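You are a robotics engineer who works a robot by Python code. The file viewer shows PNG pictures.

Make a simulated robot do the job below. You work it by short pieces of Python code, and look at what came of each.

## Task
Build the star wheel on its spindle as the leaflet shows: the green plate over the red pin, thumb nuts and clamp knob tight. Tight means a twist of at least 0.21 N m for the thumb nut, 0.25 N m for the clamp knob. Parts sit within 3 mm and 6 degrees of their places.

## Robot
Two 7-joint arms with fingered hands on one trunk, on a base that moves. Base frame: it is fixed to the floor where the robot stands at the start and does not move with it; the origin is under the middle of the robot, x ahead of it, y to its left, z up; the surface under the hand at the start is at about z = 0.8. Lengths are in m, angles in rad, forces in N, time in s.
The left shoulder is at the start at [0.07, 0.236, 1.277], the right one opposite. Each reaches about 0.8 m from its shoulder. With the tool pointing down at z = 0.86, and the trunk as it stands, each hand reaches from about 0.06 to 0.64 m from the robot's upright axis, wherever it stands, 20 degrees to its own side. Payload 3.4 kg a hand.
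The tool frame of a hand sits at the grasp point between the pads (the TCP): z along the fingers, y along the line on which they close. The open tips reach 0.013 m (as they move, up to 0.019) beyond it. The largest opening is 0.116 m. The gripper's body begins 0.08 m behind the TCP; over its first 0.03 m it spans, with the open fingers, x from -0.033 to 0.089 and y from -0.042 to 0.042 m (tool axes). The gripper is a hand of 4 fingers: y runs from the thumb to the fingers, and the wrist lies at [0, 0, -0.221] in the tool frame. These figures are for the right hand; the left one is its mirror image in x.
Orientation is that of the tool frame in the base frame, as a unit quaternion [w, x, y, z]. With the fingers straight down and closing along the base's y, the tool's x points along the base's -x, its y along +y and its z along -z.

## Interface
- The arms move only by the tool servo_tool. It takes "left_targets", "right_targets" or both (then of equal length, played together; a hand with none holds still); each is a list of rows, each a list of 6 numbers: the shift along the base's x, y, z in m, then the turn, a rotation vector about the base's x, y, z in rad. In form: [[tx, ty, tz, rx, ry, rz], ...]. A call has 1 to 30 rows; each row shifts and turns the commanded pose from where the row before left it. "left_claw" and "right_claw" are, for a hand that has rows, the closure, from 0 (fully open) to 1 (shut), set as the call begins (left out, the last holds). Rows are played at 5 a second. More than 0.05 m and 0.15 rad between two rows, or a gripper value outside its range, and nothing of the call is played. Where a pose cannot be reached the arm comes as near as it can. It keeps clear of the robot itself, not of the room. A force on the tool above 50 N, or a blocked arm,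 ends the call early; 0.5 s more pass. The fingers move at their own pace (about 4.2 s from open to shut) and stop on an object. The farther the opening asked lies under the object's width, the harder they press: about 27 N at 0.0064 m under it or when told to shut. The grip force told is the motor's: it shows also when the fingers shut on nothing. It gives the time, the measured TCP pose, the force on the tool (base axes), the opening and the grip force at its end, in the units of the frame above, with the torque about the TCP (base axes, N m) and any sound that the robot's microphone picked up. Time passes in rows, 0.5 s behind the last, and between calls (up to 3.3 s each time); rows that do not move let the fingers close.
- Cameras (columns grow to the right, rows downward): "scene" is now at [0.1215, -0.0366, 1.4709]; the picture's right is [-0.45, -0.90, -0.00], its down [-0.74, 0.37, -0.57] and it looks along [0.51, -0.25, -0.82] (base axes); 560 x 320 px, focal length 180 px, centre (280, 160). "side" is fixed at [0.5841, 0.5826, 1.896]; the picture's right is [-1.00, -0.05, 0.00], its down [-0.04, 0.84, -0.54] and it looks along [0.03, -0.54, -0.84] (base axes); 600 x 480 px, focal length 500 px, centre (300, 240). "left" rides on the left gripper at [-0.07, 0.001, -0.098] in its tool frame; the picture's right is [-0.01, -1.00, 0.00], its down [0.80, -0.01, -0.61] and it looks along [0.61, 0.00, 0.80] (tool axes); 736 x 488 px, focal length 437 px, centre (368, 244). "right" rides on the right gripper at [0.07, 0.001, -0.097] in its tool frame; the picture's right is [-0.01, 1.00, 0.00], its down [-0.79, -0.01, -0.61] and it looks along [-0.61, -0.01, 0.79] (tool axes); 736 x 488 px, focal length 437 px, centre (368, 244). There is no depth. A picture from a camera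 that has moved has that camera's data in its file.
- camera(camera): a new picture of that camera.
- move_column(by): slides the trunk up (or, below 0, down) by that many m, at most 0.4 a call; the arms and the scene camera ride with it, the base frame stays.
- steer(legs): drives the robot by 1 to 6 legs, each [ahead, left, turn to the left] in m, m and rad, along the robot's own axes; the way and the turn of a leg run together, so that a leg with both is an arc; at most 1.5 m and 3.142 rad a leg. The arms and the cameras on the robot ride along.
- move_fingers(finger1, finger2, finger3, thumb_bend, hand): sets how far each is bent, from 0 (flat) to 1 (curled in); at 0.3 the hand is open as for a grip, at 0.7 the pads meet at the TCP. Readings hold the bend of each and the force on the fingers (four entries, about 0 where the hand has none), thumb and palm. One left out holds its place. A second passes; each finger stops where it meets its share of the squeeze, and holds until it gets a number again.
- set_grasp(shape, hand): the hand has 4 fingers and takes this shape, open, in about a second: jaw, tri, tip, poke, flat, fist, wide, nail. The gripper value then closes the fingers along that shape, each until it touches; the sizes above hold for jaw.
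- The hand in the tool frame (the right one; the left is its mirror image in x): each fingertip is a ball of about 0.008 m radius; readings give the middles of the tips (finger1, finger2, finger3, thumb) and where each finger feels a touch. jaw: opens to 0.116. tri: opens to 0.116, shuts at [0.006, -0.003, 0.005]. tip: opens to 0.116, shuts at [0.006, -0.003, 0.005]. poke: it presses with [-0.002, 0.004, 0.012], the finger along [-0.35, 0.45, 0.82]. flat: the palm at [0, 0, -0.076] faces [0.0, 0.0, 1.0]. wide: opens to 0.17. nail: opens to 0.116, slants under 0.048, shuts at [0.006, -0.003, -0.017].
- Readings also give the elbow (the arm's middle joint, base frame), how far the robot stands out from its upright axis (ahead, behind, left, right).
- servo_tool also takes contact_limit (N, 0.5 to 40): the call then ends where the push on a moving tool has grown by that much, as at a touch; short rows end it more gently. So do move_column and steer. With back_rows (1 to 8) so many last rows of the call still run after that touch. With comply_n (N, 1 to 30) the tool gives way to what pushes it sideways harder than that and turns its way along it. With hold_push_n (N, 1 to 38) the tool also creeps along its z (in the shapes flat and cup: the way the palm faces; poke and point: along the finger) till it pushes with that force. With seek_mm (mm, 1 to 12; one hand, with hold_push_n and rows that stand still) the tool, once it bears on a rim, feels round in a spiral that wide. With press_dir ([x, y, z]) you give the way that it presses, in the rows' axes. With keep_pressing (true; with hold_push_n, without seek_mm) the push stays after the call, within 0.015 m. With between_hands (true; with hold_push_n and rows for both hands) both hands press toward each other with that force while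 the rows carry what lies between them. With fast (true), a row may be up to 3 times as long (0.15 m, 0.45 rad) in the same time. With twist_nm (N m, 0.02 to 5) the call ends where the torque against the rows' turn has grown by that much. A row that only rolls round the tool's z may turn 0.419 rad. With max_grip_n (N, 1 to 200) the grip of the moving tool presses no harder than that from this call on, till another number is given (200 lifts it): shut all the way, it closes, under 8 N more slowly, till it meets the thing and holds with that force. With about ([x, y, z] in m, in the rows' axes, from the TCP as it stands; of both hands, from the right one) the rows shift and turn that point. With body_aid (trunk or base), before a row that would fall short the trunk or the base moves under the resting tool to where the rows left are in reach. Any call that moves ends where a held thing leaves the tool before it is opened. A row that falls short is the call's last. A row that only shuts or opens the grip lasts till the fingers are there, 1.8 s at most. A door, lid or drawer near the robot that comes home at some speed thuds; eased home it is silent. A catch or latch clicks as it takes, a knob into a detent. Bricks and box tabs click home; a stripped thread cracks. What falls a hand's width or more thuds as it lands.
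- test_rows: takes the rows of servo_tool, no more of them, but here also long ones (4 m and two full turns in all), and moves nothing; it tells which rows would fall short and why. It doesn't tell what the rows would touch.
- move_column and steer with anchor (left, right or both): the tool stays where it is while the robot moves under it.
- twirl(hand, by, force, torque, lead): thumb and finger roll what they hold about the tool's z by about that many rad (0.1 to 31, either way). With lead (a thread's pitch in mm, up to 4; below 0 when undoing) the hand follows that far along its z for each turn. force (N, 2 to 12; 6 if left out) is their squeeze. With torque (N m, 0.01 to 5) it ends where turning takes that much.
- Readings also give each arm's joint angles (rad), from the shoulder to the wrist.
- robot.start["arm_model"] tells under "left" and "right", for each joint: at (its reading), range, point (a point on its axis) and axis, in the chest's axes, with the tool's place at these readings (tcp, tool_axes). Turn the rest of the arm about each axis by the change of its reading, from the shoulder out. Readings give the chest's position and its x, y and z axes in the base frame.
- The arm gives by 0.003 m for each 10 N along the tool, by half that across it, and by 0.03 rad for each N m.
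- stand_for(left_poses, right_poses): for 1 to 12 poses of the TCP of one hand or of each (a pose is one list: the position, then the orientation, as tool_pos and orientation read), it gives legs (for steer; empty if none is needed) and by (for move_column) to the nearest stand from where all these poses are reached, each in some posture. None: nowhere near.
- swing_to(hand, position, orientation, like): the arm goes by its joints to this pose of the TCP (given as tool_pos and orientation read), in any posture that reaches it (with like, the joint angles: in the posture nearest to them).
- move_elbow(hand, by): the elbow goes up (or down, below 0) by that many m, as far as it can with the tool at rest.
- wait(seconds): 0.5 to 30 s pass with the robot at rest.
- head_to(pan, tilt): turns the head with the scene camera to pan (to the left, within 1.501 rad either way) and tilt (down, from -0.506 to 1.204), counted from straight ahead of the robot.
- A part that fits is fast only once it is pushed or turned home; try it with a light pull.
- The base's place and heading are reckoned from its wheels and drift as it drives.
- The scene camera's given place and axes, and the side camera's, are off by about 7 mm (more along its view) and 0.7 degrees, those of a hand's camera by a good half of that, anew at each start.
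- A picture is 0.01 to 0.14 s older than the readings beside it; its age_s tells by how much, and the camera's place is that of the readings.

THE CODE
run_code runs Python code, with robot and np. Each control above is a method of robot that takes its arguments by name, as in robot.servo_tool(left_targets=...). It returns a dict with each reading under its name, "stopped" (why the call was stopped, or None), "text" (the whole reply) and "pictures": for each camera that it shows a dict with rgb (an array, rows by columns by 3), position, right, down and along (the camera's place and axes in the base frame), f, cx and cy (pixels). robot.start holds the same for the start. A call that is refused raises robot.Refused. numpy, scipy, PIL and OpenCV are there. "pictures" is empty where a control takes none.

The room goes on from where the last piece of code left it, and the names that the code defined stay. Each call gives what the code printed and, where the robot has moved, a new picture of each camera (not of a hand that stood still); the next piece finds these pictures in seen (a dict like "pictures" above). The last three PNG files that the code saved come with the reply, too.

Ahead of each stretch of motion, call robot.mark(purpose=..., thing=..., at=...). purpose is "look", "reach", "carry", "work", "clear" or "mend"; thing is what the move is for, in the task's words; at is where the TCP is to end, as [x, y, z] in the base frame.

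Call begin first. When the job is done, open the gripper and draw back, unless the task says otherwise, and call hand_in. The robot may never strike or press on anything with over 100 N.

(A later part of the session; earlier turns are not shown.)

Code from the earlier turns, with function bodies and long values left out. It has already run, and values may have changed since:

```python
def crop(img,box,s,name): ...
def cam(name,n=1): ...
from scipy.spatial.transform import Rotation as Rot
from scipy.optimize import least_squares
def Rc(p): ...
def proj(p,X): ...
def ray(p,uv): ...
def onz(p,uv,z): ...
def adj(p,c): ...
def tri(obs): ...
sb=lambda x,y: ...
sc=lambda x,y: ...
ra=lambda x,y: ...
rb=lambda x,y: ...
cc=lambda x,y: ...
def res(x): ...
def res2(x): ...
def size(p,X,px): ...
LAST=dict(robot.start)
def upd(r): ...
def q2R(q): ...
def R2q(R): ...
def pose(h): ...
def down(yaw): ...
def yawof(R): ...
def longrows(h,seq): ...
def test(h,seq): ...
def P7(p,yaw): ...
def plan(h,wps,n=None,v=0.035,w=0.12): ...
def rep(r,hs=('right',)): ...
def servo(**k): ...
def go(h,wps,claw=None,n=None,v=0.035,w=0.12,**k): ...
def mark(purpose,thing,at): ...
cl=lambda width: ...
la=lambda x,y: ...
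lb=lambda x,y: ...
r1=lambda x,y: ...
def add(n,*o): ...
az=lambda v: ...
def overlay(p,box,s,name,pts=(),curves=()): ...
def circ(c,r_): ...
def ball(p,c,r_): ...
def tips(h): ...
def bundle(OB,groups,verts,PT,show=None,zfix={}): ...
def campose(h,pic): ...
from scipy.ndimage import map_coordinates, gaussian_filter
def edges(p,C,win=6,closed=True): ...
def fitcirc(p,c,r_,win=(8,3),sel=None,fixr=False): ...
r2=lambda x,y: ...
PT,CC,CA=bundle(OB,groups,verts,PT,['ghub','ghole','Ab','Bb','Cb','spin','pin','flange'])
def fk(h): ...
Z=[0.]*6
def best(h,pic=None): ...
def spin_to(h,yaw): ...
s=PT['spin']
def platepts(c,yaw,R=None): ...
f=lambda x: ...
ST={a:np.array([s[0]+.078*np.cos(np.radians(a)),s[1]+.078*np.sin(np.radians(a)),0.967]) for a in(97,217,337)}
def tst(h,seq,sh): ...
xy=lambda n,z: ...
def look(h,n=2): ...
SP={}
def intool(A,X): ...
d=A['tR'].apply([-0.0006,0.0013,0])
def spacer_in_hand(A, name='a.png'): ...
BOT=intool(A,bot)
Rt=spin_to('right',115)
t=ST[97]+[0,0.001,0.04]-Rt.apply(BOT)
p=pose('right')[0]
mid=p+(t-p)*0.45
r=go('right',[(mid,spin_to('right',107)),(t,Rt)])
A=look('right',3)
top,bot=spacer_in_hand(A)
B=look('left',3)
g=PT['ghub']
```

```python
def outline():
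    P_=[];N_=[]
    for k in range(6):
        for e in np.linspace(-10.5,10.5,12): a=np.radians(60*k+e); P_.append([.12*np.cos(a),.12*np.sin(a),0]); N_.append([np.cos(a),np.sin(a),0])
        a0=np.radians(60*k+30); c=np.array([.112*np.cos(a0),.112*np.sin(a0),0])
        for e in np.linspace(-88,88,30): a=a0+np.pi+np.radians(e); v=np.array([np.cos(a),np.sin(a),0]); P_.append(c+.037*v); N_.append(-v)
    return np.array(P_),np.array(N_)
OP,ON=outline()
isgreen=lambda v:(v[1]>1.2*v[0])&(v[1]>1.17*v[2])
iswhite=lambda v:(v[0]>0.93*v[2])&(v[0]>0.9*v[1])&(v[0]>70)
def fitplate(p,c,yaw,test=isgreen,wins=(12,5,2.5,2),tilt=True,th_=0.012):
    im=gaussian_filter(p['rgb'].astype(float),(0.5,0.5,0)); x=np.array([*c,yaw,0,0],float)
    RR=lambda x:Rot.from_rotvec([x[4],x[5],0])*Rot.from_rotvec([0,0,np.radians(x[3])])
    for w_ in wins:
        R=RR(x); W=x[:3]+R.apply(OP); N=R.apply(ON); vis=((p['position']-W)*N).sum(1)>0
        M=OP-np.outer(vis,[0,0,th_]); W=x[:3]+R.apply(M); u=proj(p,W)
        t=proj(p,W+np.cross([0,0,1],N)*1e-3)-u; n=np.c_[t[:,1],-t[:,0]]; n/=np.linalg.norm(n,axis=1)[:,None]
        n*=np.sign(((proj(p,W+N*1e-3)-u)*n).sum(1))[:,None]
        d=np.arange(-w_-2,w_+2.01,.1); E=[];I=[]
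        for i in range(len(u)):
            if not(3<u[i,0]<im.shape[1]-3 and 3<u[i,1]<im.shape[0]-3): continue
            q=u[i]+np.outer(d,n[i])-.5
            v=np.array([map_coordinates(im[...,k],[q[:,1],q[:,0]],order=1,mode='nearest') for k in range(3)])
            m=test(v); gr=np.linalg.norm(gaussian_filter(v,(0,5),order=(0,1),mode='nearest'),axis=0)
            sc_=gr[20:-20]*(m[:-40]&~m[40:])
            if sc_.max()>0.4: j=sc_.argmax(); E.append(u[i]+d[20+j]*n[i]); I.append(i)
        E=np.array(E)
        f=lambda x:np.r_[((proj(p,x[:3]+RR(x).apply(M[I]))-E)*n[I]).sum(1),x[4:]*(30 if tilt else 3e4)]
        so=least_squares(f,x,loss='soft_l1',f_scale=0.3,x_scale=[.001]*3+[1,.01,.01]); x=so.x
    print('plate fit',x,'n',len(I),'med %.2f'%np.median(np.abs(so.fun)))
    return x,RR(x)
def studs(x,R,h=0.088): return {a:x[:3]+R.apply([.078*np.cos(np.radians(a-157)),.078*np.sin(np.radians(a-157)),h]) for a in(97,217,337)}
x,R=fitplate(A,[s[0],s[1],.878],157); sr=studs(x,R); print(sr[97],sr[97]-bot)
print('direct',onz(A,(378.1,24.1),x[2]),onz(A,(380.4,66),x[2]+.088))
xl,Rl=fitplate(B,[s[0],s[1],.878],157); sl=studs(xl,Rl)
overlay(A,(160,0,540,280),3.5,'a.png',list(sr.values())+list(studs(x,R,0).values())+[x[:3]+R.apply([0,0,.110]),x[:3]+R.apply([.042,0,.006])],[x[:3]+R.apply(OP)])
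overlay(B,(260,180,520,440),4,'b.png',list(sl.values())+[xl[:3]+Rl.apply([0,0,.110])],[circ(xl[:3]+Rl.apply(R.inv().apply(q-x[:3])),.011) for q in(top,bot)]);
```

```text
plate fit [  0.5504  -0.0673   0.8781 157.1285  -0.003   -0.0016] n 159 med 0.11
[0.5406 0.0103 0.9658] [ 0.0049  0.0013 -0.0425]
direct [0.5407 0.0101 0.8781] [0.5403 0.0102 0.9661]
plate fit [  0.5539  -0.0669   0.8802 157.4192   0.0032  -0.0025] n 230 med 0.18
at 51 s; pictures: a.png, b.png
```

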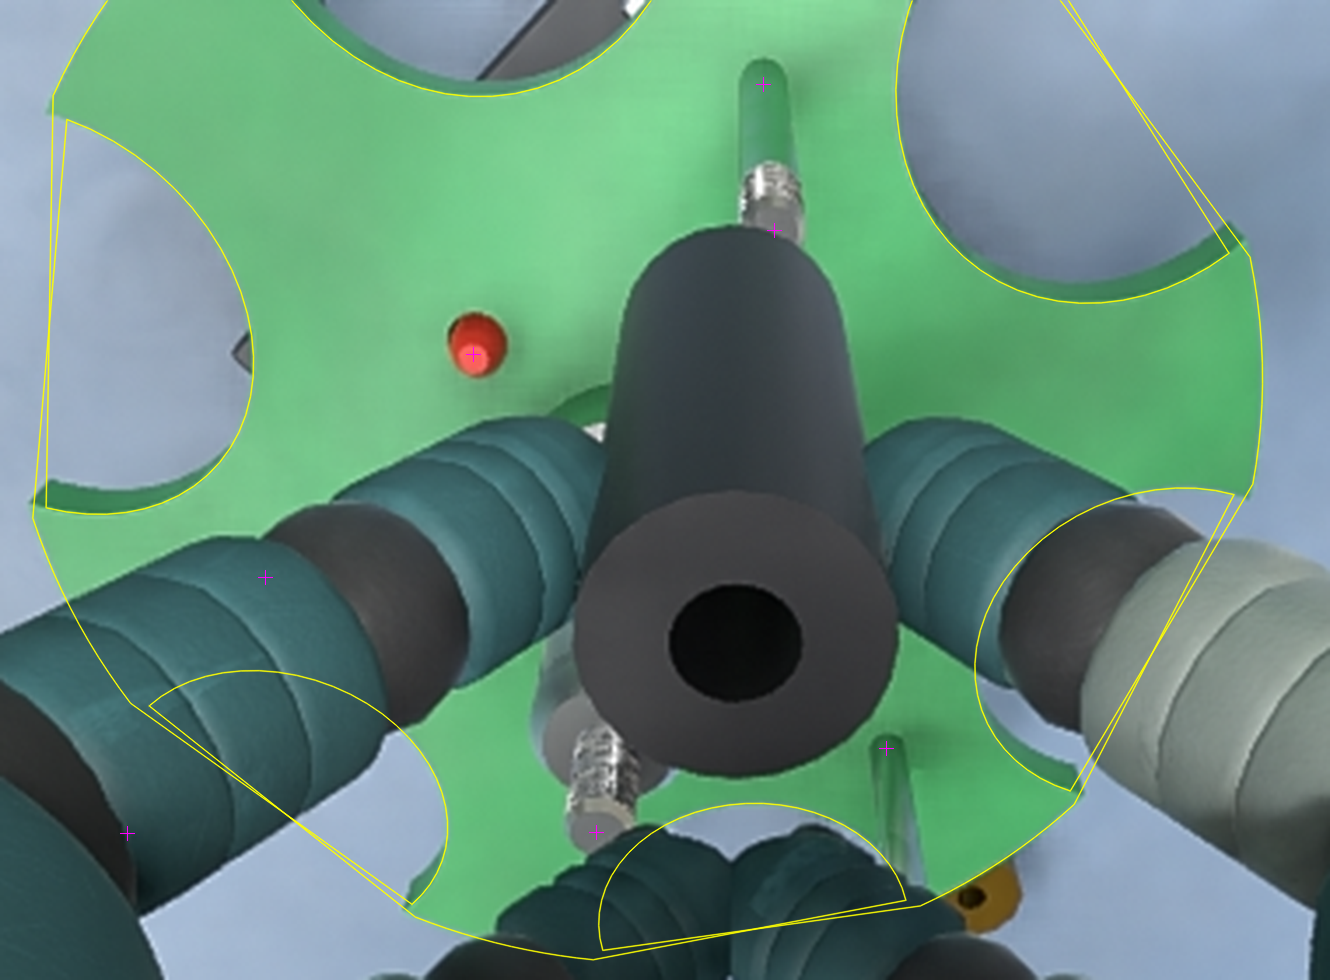

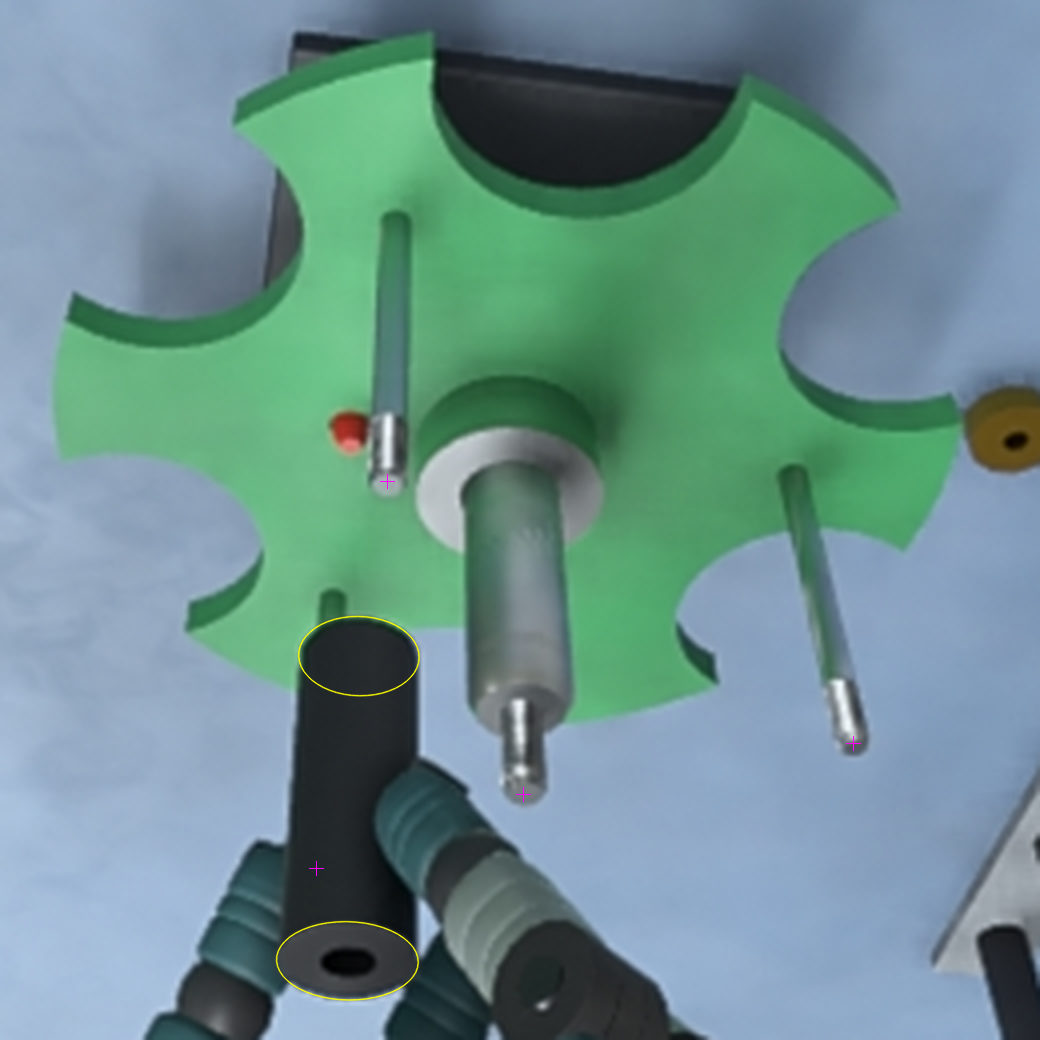

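```python
GX=x.copy()
def lin(d,n,rot=(0,0,0)):
    k=np.arange(n)+.5; w_=np.minimum(1,np.minimum(k,n-k)/1.2); w_/=w_.sum()
    return [[float(a) for a in np.r_[d,rot]*q] for q in w_]
def sp_err(a):
    global A,top,bot,x,R
    A=look('right',3); top,bot=spacer_in_hand(A); x,R=fitplate(A,GX[:3],GX[3]); e=studs(x,R)[a]-bot
    print('err',e,'spacer lean',R.inv().apply(bot-top)); return e
e=sr[97]-bot
r=servo(right_targets=lin(e+[0,0,.004],4))
e=sp_err(97)
```

```text
t 52.4 stopped: None
right [ 0.5522 -0.009   1.0209] yaw 114.9 z [-0.0061  0.0015] F [1.0, 0.2, -0.4] T [-0.03, 0.0, 0.04] w 0.0168 g 11.9 ff [10.5, 0.0, 0.0, 0.0, 10.6, 0.0]
   right_touch: [[0.0183, 0.0096, 0.0045], -, -, [0.0173, -0.0095, 0.0034]] | right joints allow a turn about the tool's z of: [1.745, -4.189]
plate fit [  0.5501  -0.0674   0.8783 157.1889  -0.0041  -0.0017] n 128 med 0.11
err [-0.0007  0.0027 -0.0048] spacer lean [ 0.0004  0.0001 -0.06  ]
at 52 s; pictures: scene, right, side
```

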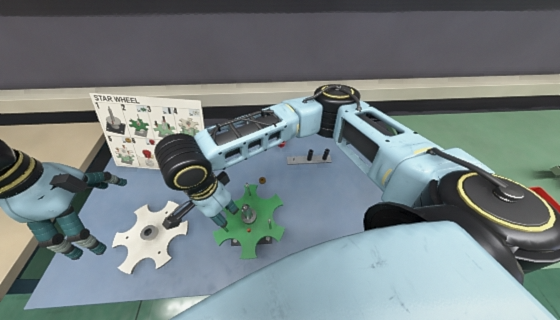

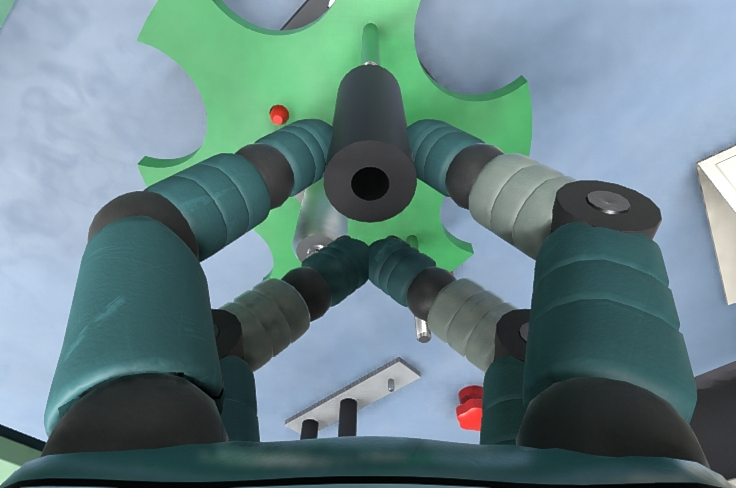

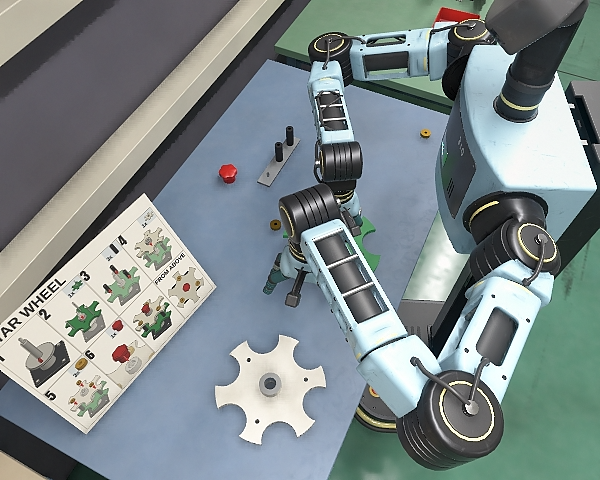

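```python
r=servo(right_targets=[[e[0],e[1],-0.001,0,0,0],[0,0,-0.002,0,0,0]])
e=sp_err(97)
```

```text
t 53.2 stopped: None
right [ 0.5515 -0.0057  1.0169] yaw 114.9 z [-0.0034  0.0022] F [0.8, -0.1, -0.7] T [-0.01, -0.03, -0.01] w 0.0168 g 12.0 ff [10.6, 0.0, 0.0, 0.1, 10.5, 0.0]
   right_touch: [[0.0193, 0.0101, 0.0044], -, -, [0.0184, -0.0101, 0.0039]] | right joints allow a turn about the tool's z of: [1.745, -4.189]
plate fit [  0.5498  -0.0676   0.8771 157.1892  -0.0037  -0.0012] n 131 med 0.16
err [ 0.0008 -0.0007 -0.0018] spacer lean [ 0.0004 -0.     -0.06  ]
at 53 s; pictures: scene, right, side
```

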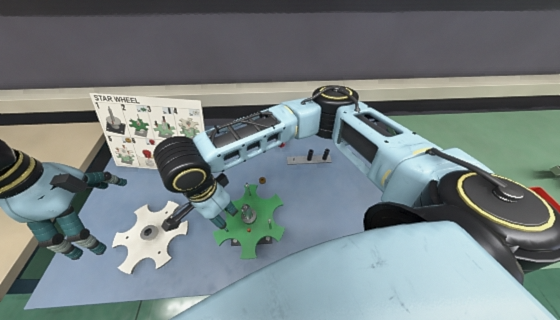

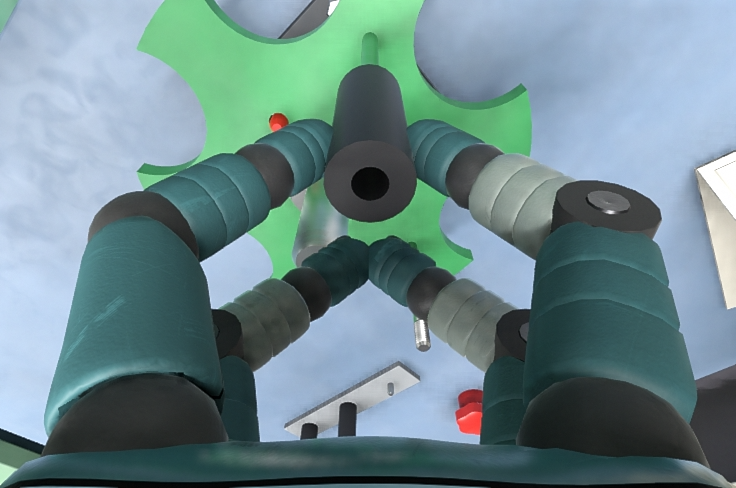

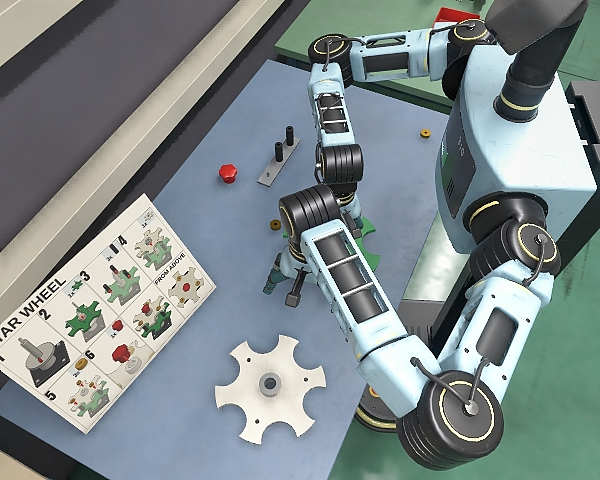

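```python
r=servo(right_targets=[[e[0]*.6,e[1]*.6,-0.002,0,0,0],[0,0,-0.004,0,0,0]]+[[0,0,-0.0145,0,0,0]]*6,contact_limit=4)
e=sp_err(97)
```

```text
t 57.9 stopped: stopped in row 8 (right hand): the force on the tool changed by as much as was asked; the commanded pose now lies on the row's line, as far along as the tool got
right [ 0.5501 -0.0059  0.9276] yaw 114.9 z [-0.0051  0.0032] F [0.5, -0.5, 0.3] T [0.0, 0.0, 0.01] w 0.0171 g 11.6 ff [11.4, 0.1, 0.0, 0.1, 11.3, 0.0]
   right_touch: [[0.0188, 0.0103, 0.004], -, -, [0.0186, -0.0104, 0.0042]] | right joints allow a turn about the tool's z of: [2.094, -4.363] | stopped in row 8 (right hand): the force on the tool changed by as much as was asked; the commanded pose now lies on the row's line, as far along as the tool got
plate fit [  0.5495  -0.0652   0.8776 157.4252  -0.0037  -0.0009] n 101 med 0.17
err [0.0004 0.0001 0.088 ] spacer lean [-0.      0.0003 -0.06  ]
at 58 s; pictures: scene, right, side
```

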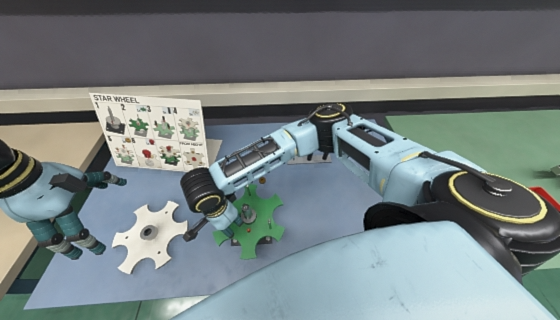

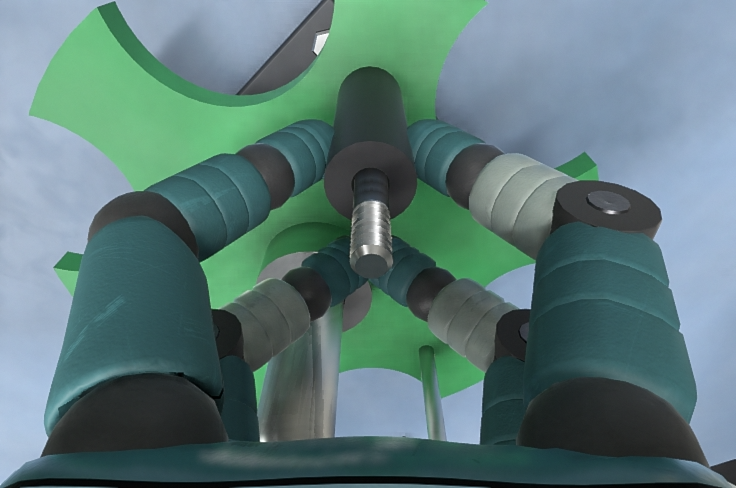

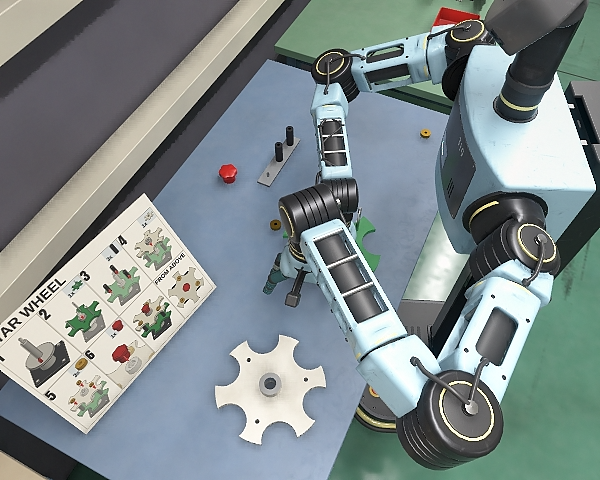

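```python
def to_spacer(n,yaw):
    p=pose('right')[0]
    mark('clear','spacer',[p[0],p[1],1.01])
    servo(right_targets=[Z]*2,right_claw=cl(0.04))
    t=SP[n]+[0.0007,0.001,0]-down(yaw).apply([0.019,0,0]); t[2]=0.89
    mark('reach','spacer',[t[0],t[1],0.856])
    m=p+(t-p)*0.5; m[2]=1.02; t2=t.copy(); t2[2]=0.925
    go('right',[([p[0],p[1],1.005],pose('right')[1]),(m,(yaw+yawof(pose('right')[1]))/2),(t2,yaw),(t,yaw)])
    return see_spacer(n)
def see_spacer(n):
    global A
    A=look('right',3)
    o=fitcirc(A,SP[n]+[0.0007,0.001,0.001],.0045,(12,6,3)); o2=fitcirc(A,o[0],.011,(3,2))
    top=A['position']+(o2[0]-A['position'])*(0.5+0.5*0.011/o2[1]); print(o,o2,intool(A,top))
    overlay(A,(270,40,470,240),4,'a.png',[top],[circ(top,.011)])
    return top
top=to_spacer('sp2',85)
```

```text
t 59.4 stopped: None
right [ 0.55   -0.0054  0.9276] yaw 114.9 z [-0.0061  0.0015] F [0.4, -0.7, 0.9] T [-0.01, 0.0, 0.0] w 0.0393 g 0.0 ff [0.0, 0.0, 0.1, 0.0, 0.0, 0.1]
   left_mean force: [0.05, -0.16, -0.11] | right_mean force: [0.16, -0.35, 0.14] | right joints allow a turn about the tool's z of: [2.094, -4.363]
t 65.1 stopped: None
right [ 0.7038 -0.4204  0.8898] yaw 84.9 z [ 0.0055 -0.0031] F [-0.5, 0.2, 0.9] T [-0.01, -0.03, 0.03] w 0.0398 g 0.1 ff [0.0, 0.0, 0.0, 0.1, 0.0, 0.0]
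   right joints allow a turn about the tool's z of: [2.443, -3.491]
(array([ 0.7041, -0.4005,  0.864 ]), np.float64(0.0044479953310429055), np.float64(0.02665356174661425)) (array([ 0.7041, -0.4005,  0.864 ]), np.float64(0.01097030810244816), np.float64(0.03571003324027641)) [0.0195 0.0006 0.0271]
at 65 s; pictures: scene, right, side, a.png
```

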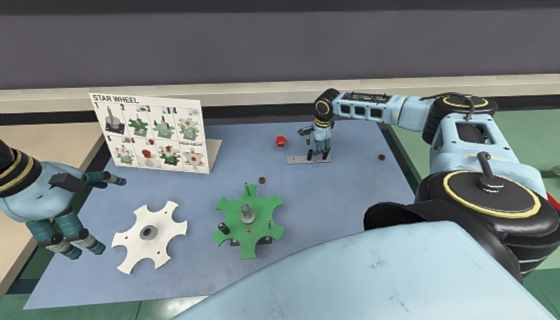

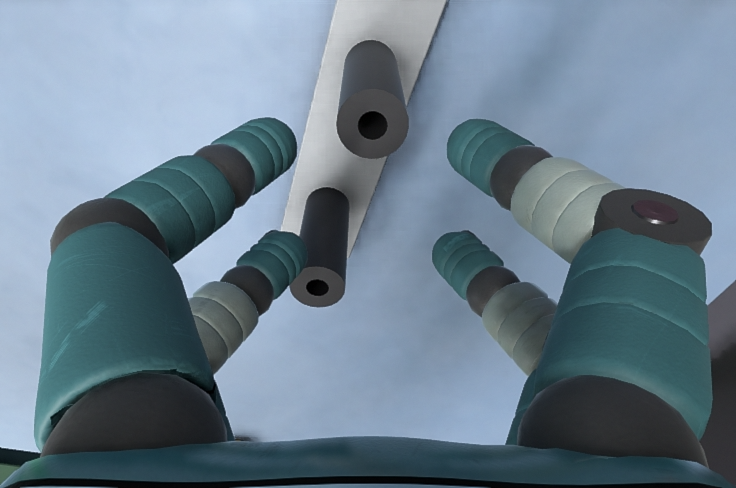

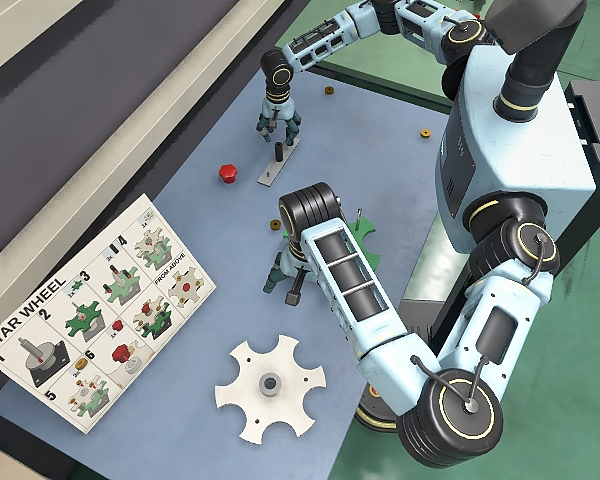

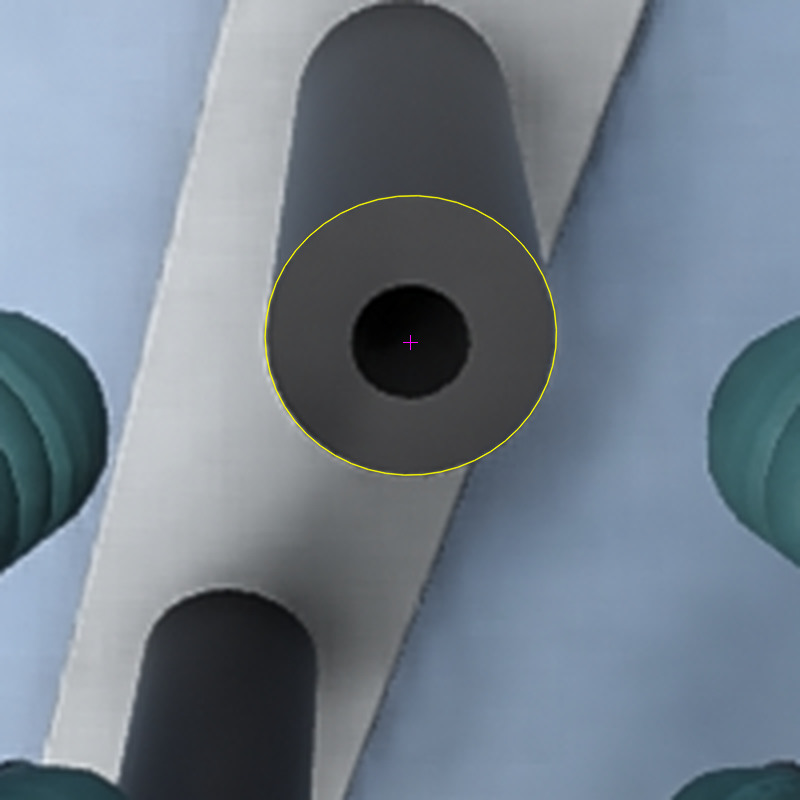

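```python
def take_spacer(top,a,yaw):
    global A,BOT
    d=top-(A['tp']+A['tR'].apply([0.019,-0.0003,-0.008]))
    servo(right_targets=lin(d,4))
    A=look('right',3); o=fitcirc(A,top,.0045,(10,3)); q=intool(A,o[0]); print('in tool',q,o[1])
    assert abs(q[0]-.019)<.004 and abs(q[1])<.004
    d=A['tR'].apply([q[0]-.019,q[1]+.0003,0])*.7
    r=servo(right_targets=[[d[0],d[1],0,0,0,0]]+[Z]*4,right_claw=cl(0.012),max_grip_n=12)
    assert 0.015<r['right_gripper_width']<0.024
    A=look('right',3); tp_,bt=spacer_in_hand(A); BOT=intool(A,bt); print(BOT,bt-tp_)
    Rt=spin_to('right',yaw); stud=studs(GX,Rot.from_rotvec([0,0,np.radians(GX[3])]))[a]
    t=stud+[0,0,0.012]-Rt.apply(BOT); p=pose('right')[0]
    mark('carry','spacer',[t[0],t[1],0.928])
    mid=p+(t-p)*0.5; mid[2]=t[2]+0.02; t2=p+(t-p)*0.97; t2[2]=t[2]+0.02
    go('right',[(p+[0,0,.012],pose('right')[1]),(p+[0,0,.075],pose('right')[1]),(mid,spin_to('right',(yaw+yawof(pose('right')[1]))/2)),(t2,Rt),(t,Rt)],v=0.03)
    return sp_err(a)
e=take_spacer(top,217,85)
```

```text
t 66.3 stopped: None
right [ 0.7056 -0.4204  0.8544] yaw 84.9 z [ 0.007  -0.0017] F [0.4, 0.3, 0.4] T [0.0, 0.0, -0.04] w 0.0398 g 0.0 ff [0.1, 0.1, 0.0, 0.0, 0.1, 0.0]
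   right joints allow a turn about the tool's z of: [2.443, -3.491]
in tool [ 0.0189 -0.0006 -0.0083] 0.004466891514997233
t 68.0 stopped: None
right [ 0.7056 -0.4212  0.8565] yaw 84.9 z [ 0.007  -0.0017] F [0.5, 1.1, -1.2] T [0.01, 0.01, -0.02] w 0.0153 g 12.2 ff [10.8, 0.0, 0.0, 0.1, 10.8, 0.0]
   left_mean force: [-0.06, 0.02, 0.18] | right_mean force: [0.18, -0.02, 0.07] | right_touch: [[0.0179, 0.0127, 0.0039], -, -, [0.0187, -0.0073, 0.0045]] | right joints allow a turn about the tool's z of: [2.443, -3.491]
[ 0.0196 -0.0005  0.0512] [-0.003   0.0007 -0.06  ]
t 72.9 stopped: None
right [ 0.502  -0.1478  1.0464] yaw 85.0 z [ 0.0012 -0.0043] F [0.1, 0.1, -0.4] T [-0.03, -0.04, -0.02] w 0.0148 g 12.1 ff [11.1, 0.0, 0.0, 0.1, 11.1, 0.0]
   right_touch: [[0.0174, 0.0121, 0.0028], -, -, [0.0195, -0.0086, 0.0041]] | right hand out of reach, approached as far as the arm can: row 20 (row 20: joint 4 at its end (1 is at the shoulder); short by 0.014 m and 0.0 rad) | right joints allow a turn about the tool's z of: [1.222, -4.712]
plate fit [  0.5512  -0.0669   0.8782 157.3491   0.0049  -0.0006] n 73 med 0.11
err [-0.0117  0.014  -0.0312] spacer lean [ 0.0015  0.0005 -0.06  ]
at 73 s; pictures: scene, right, side
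```

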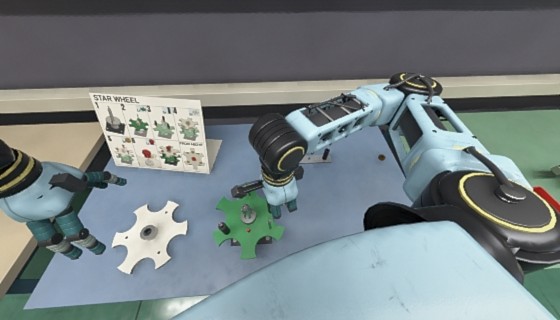

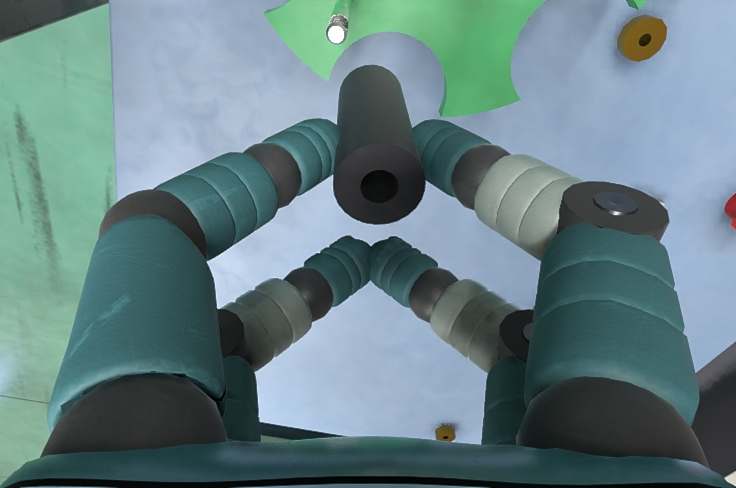

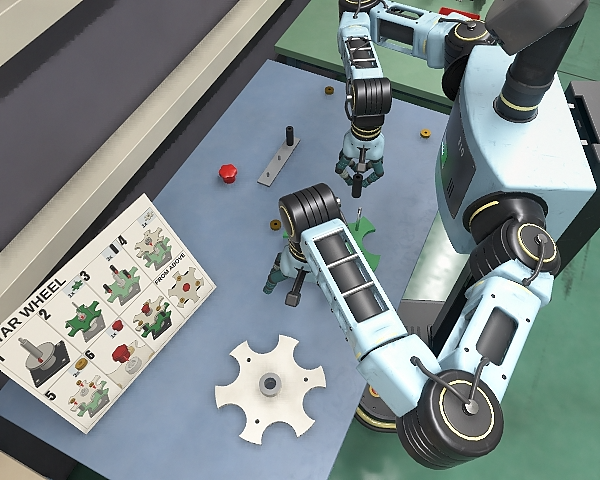

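```python
def spacer_in_hand(A):
    ft=np.array(LAST['right_fingertips']); y=(ft[0,1]+ft[3,1])/2
    c=A['tp']+A['tR'].apply([0.0195,y,-0.009])
    o=fitcirc(A,c,.0045,(10,5,3)); o=fitcirc(A,o[0],.011,(4,2))
    top=A['position']+(o[0]-A['position'])*0.011/o[1]
    b=A['tp']+A['tR'].apply([0.0195,0,0.051]); b[2]=top[2]-.06; ub=proj(A,b)[0]
    ob=fitcirc(A,b,.011,(8,4,2),sel=lambda e:e[:,1]<ub[1]-2,fixr=True)
    return top,ob[0]
top,bot=spacer_in_hand(A); TOP,BOT=intool(A,top),intool(A,bot); print(TOP,BOT,bot-top)
overlay(A,(290,10,470,240),5,'a.png',[top,bot,studs(x,R)[217]],[circ(top,.011),circ(bot,.011)])
def upright(axis_tool,yaw):
    D=down(yaw); v=D.apply(axis_tool/np.linalg.norm(axis_tool)); w_=np.cross(v,[0,0,-1.]); return Rot.from_rotvec(w_)*D
Rt=upright(BOT-TOP,175); t=studs(x,R)[217]+[0,0,0.008]-Rt.apply(BOT)
print(t)
rows=plan('right',[(t+(pose('right')[0]-A['tp']),Rt*A['tR'].inv()*pose('right')[1])],w=0.135)
print(len(rows),np.abs(rows).max(0))
print(robot.test_rows(right_targets=rows+[[0,0,-0.1,0,0,0]])['text'])
```

```text
[ 0.019   0.0019 -0.0087] [0.0195 0.0002 0.0513] [-0.0016  0.0004 -0.06  ]
[ 0.508  -0.1179  1.0254]
16 [0.0007 0.0023 0.0018 0.0012 0.002  0.121 ]
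every row is in reach
right fingertips at the last pose, as now bent (base frame): [[0.493, -0.1, 0.92], [0.529, -0.114, 0.924], [0.529, -0.126, 0.923], [0.49, -0.131, 0.919]]
at 73 s; pictures: scene, side, a.png
```

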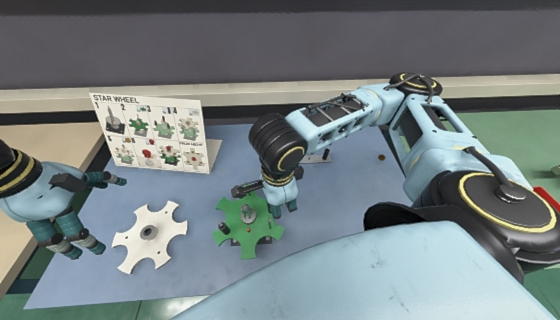

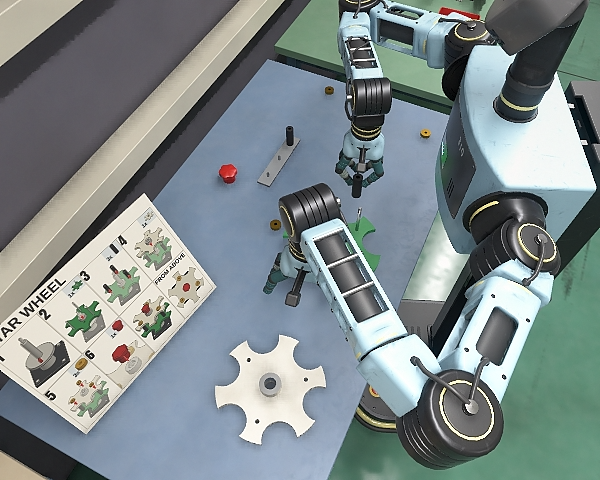

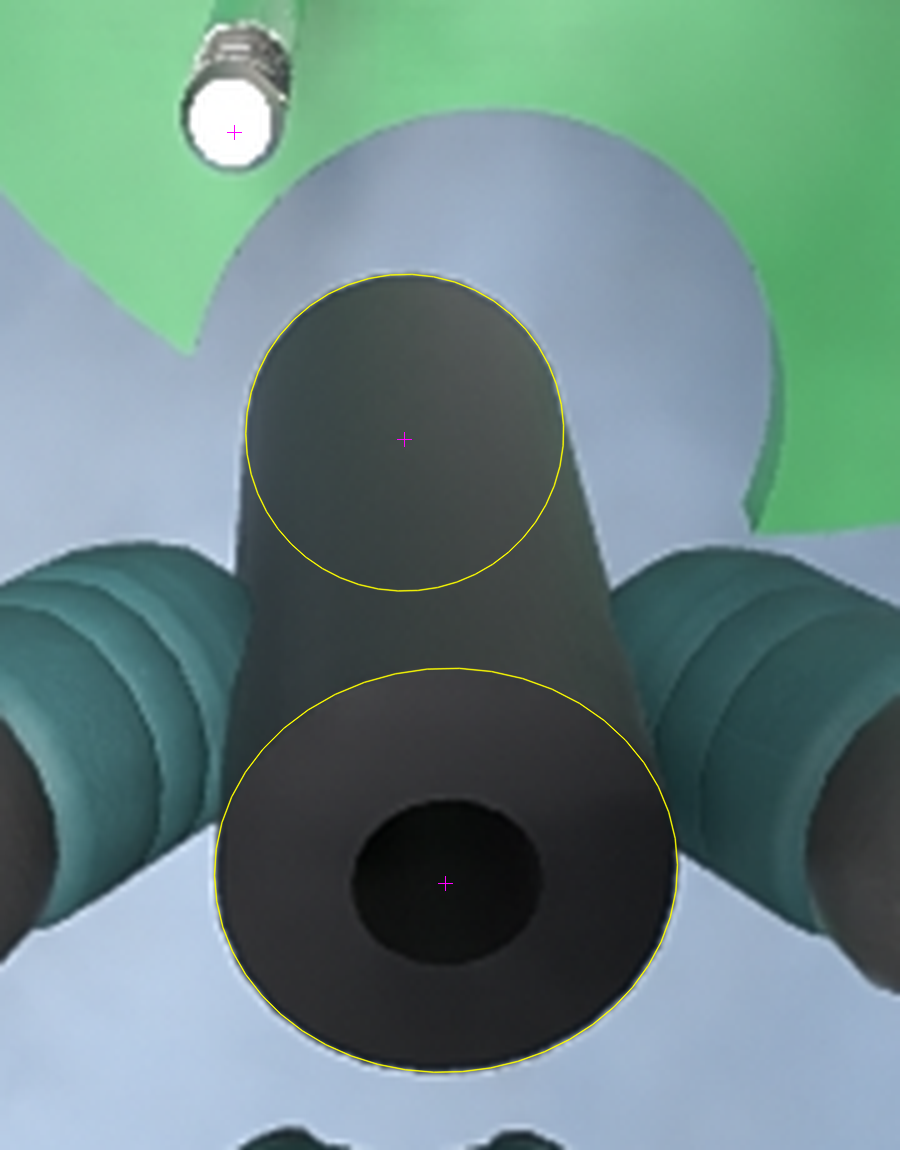

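```python
def rel(A,t,Rt,h='right'): return (t+(pose(h)[0]-A['tp']),Rt*A['tR'].inv()*pose(h)[1])
Rt=upright(BOT-TOP,200); t=studs(x,R)[217]+[0,0,0.007]-Rt.apply(BOT)
rows=plan('right',[rel(A,t,Rt)],n=18)
print(np.abs(rows).max(0))
tt=robot.test_rows(right_targets=rows+[[0,0,-0.1,0,0,0]])['text']; print(tt)
if tt.startswith('every'):
    r=servo(right_targets=rows); e=sp_err(217)
```

```text
[0.0006 0.0025 0.0016 0.0014 0.0016 0.1339]
every row is in reach
right fingertips at the last pose, as now bent (base frame): [[0.486, -0.101, 0.919], [0.526, -0.098, 0.924], [0.53, -0.11, 0.922], [0.497, -0.13, 0.919]]
t 77.0 stopped: None
right [ 0.5092 -0.1095  1.0226] yaw 200.2 z [0.0007 0.0306] F [0.9, 1.1, -0.2] T [0.0, 0.02, 0.01] w 0.0148 g 12.1 ff [11.1, 0.1, 0.1, 0.0, 11.1, 0.0]
   right_touch: [[0.0178, 0.0125, 0.0045], -, -, [0.0185, -0.0088, 0.0046]] | right joints allow a turn about the tool's z of: [3.316, -2.793]
plate fit [  0.5528  -0.0696   0.8792 157.4875   0.004   -0.0037] n 132 med 0.11
err [-0.001  -0.0006 -0.007 ] spacer lean [ 0.0001  0.0001 -0.06  ]
at 77 s; pictures: scene, right, side
```

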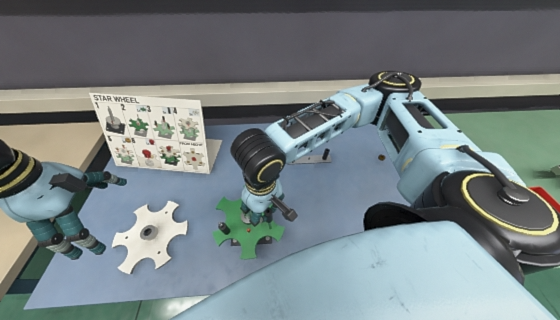

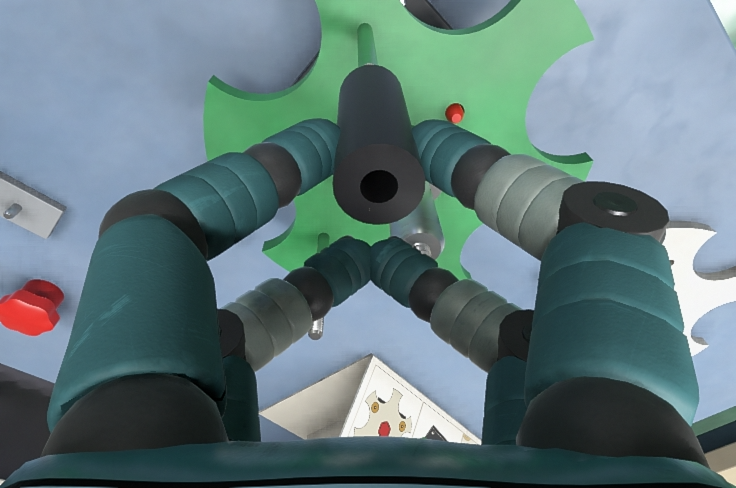

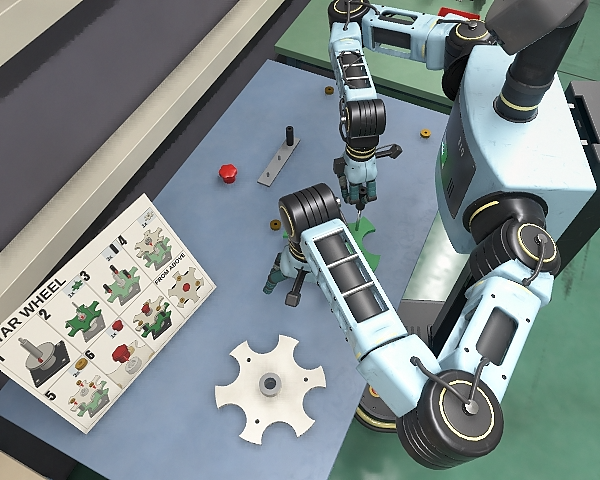

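```python
def put_spacer(e,a):
    r=servo(right_targets=[[e[0],e[1],(e[2]+.0015)*.5,0,0,0],[0,0,(e[2]+.0015)*.5,0,0,0]])
    e=sp_err(a)
    if np.linalg.norm(e[:2])<0.002:
        r=servo(right_targets=[[e[0]*.7,e[1]*.7,-0.0015,0,0,0],[0,0,-0.004,0,0,0]]+[[0,0,-0.0148,0,0,0]]*6,contact_limit=4.5)
        e=sp_err(a)
    return e
e=put_spacer(e,217)
```

```text
t 77.8 stopped: None
right [ 0.5105 -0.1125  1.0176] yaw 200.0 z [0.0007 0.0306] F [0.4, -1.2, -1.0] T [0.01, -0.04, 0.01] w 0.0148 g 12.2 ff [11.1, 0.0, 0.1, 0.1, 11.1, 0.0]
   right_touch: [[0.0178, 0.0119, 0.0045], -, -, [0.0185, -0.0095, 0.0039]] | right joints allow a turn about the tool's z of: [3.316, -2.793]
plate fit [  0.5513  -0.0689   0.8778 157.5032   0.003   -0.0039] n 130 med 0.10
err [-0.0009  0.0008 -0.0022] spacer lean [ 0.0001  0.0001 -0.06  ]
t 82.4 stopped: stopped in row 8 (right hand): the force on the tool changed by as much as was asked; the commanded pose now lies on the row's line, as far along as the tool got
right [ 0.5078 -0.1095  0.9267] yaw 200.0 z [-0.0013  0.0302] F [0.4, -0.2, 0.9] T [-0.02, 0.01, 0.03] w 0.0149 g 11.9 ff [12.1, 0.0, 0.0, 0.0, 12.9, 0.1]
   right_touch: [[0.0176, 0.0108, 0.0035], -, -, [0.0195, -0.0088, 0.0038]] | right joints allow a turn about the tool's z of: [3.665, -2.967] | stopped in row 8 (right hand): the force on the tool changed by as much as was asked; the commanded pose now lies on the row's line, as far along as the tool got
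plate fit [  0.5501  -0.0672   0.8773 157.286    0.0014  -0.0051] n 98 med 0.14
err [-0.     -0.0007  0.0879] spacer lean [ 0.     -0.0002 -0.06  ]
at 82 s; pictures: scene, right, side
```

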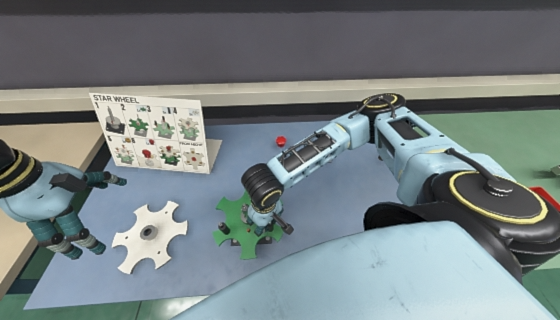

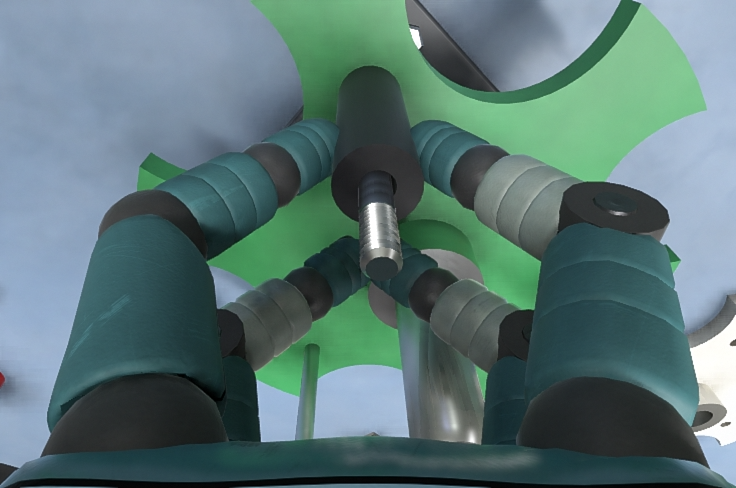

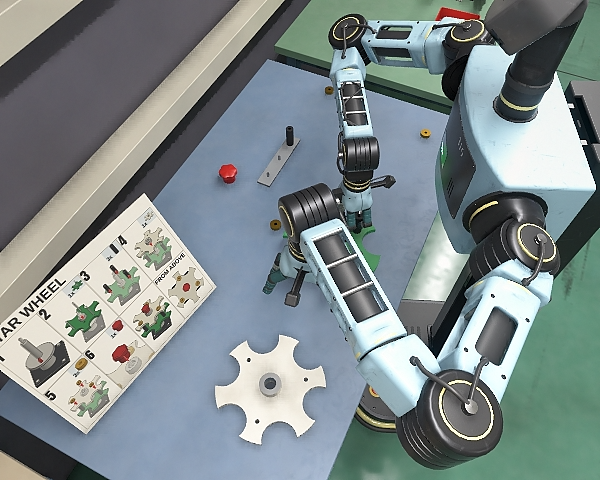

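```python
top=to_spacer('sp1',185)
```

```text
t 83.8 stopped: None
right [ 0.5075 -0.1094  0.9267] yaw 200.0 z [0.0007 0.0306] F [-0.3, 0.2, -1.0] T [0.0, 0.0, 0.04] w 0.0404 g 0.1 ff [0.1, 0.0, 0.0, 0.0, 0.0, 0.1]
   left_mean force: [-0.03, -0.03, -0.06] | right_mean force: [0.09, -0.18, 0.34] | right joints allow a turn about the tool's z of: [3.665, -2.967]
t 88.8 stopped: None
right [ 0.696  -0.4676  0.8908] yaw 185.2 z [-0.0001  0.002 ] F [-0.1, 0.8, -0.2] T [0.0, 0.01, 0.0] w 0.0402 g 0.0 ff [0.0, 0.1, 0.0, 0.0, 0.1, 0.0]
   right joints allow a turn about the tool's z of: [4.363, -1.571]
(array([ 0.6767, -0.4679,  0.864 ]), np.float64(0.004460951454081296), np.float64(0.029843618530314524)) (array([ 0.6766, -0.4679,  0.864 ]), np.float64(0.010991125370490065), np.float64(0.05710481395545218)) [0.0183 0.0018 0.0282]
at 89 s; pictures: scene, right, side, a.png
```

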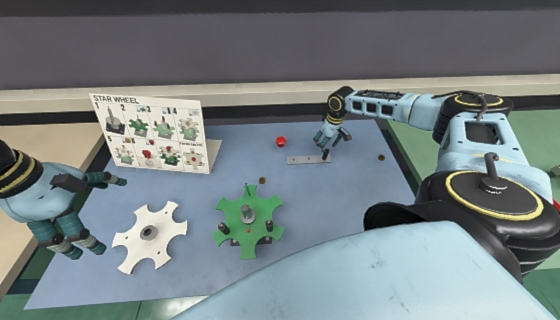

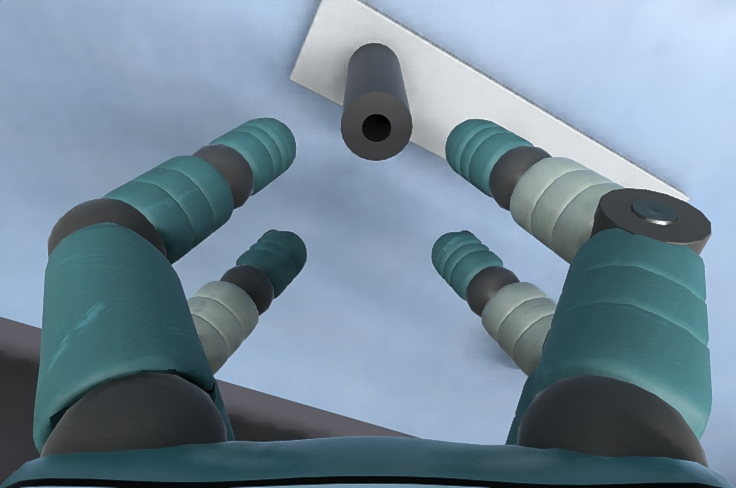

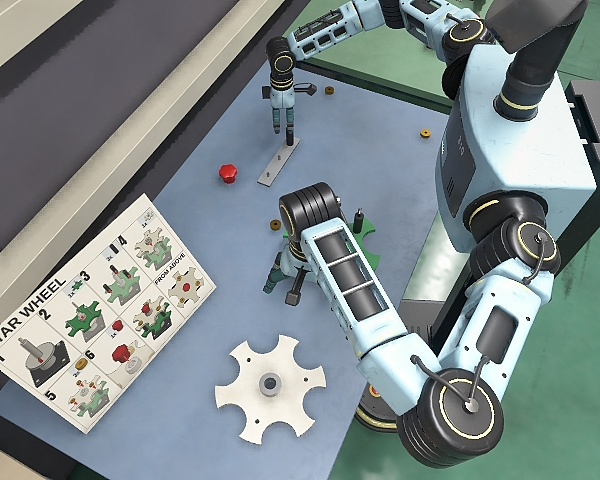

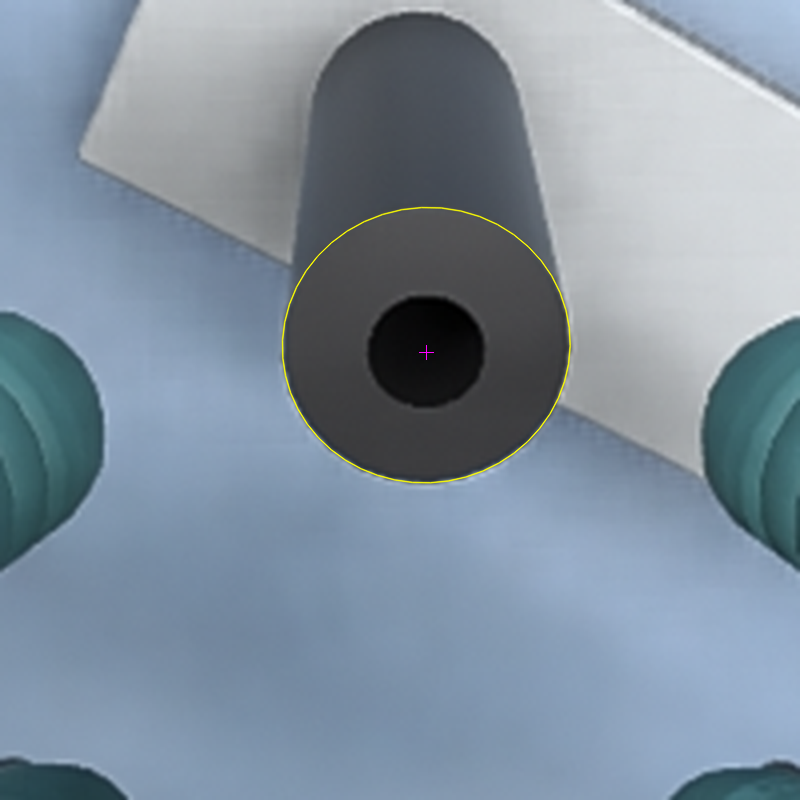

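```python
e=take_spacer(top,337,185)
overlay(A,(160,0,580,280),3,'a.png',list(studs(x,R).values())+list(studs(x,R,0).values()),[x[:3]+R.apply(OP),circ(top,.011),circ(bot,.011)])
B=look('left',3); xl,Rl=fitplate(B,xl[:3],157)
overlay(B,(400,260,560,440),6,'b.png',list(studs(xl,Rl).values()),[circ(xl[:3]+Rl.apply(R.inv().apply(q-x[:3])),.011) for q in(top,bot)]);
```

```text
t 90.1 stopped: None
right [ 0.6968 -0.4622  0.8552] yaw 185.2 z [-0.0001  0.002 ] F [0.1, -0.2, -0.9] T [0.0, 0.03, 0.02] w 0.0402 g 0.0 ff [0.0, 0.0, 0.1, 0.0, 0.1, 0.0]
   right joints allow a turn about the tool's z of: [4.363, -1.571]
in tool [ 0.0185 -0.0016 -0.0067] 0.004482789781046159
t 91.8 stopped: None
right [ 0.6963 -0.466   0.8549] yaw 185.2 z [-0.0001  0.002 ] F [-0.6, 0.7, 0.3] T [0.0, -0.02, 0.01] w 0.0147 g 12.1 ff [11.4, 0.0, 0.1, 0.1, 11.3, 0.1]
   left_mean force: [-0.37, -0.07, 0.01] | right_mean force: [0.0, -0.04, -0.17] | right_touch: [[0.0192, 0.012, 0.0045], -, -, [0.0189, -0.0092, 0.0041]] | right joints allow a turn about the tool's z of: [4.363, -1.571]
Traceback (most recent call last):
  File "code44", line 2, in <module>
    e=take_spacer(top,337,185)
  File "code39", line 10, in take_spacer
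    assert 0.015<r['right_gripper_width']<0.024
           ^^^^^^^^^^^^^^^^^^^^^^^^^^^^^^^^^^^^
AssertionError
at 92 s; pictures: scene, right, side
```

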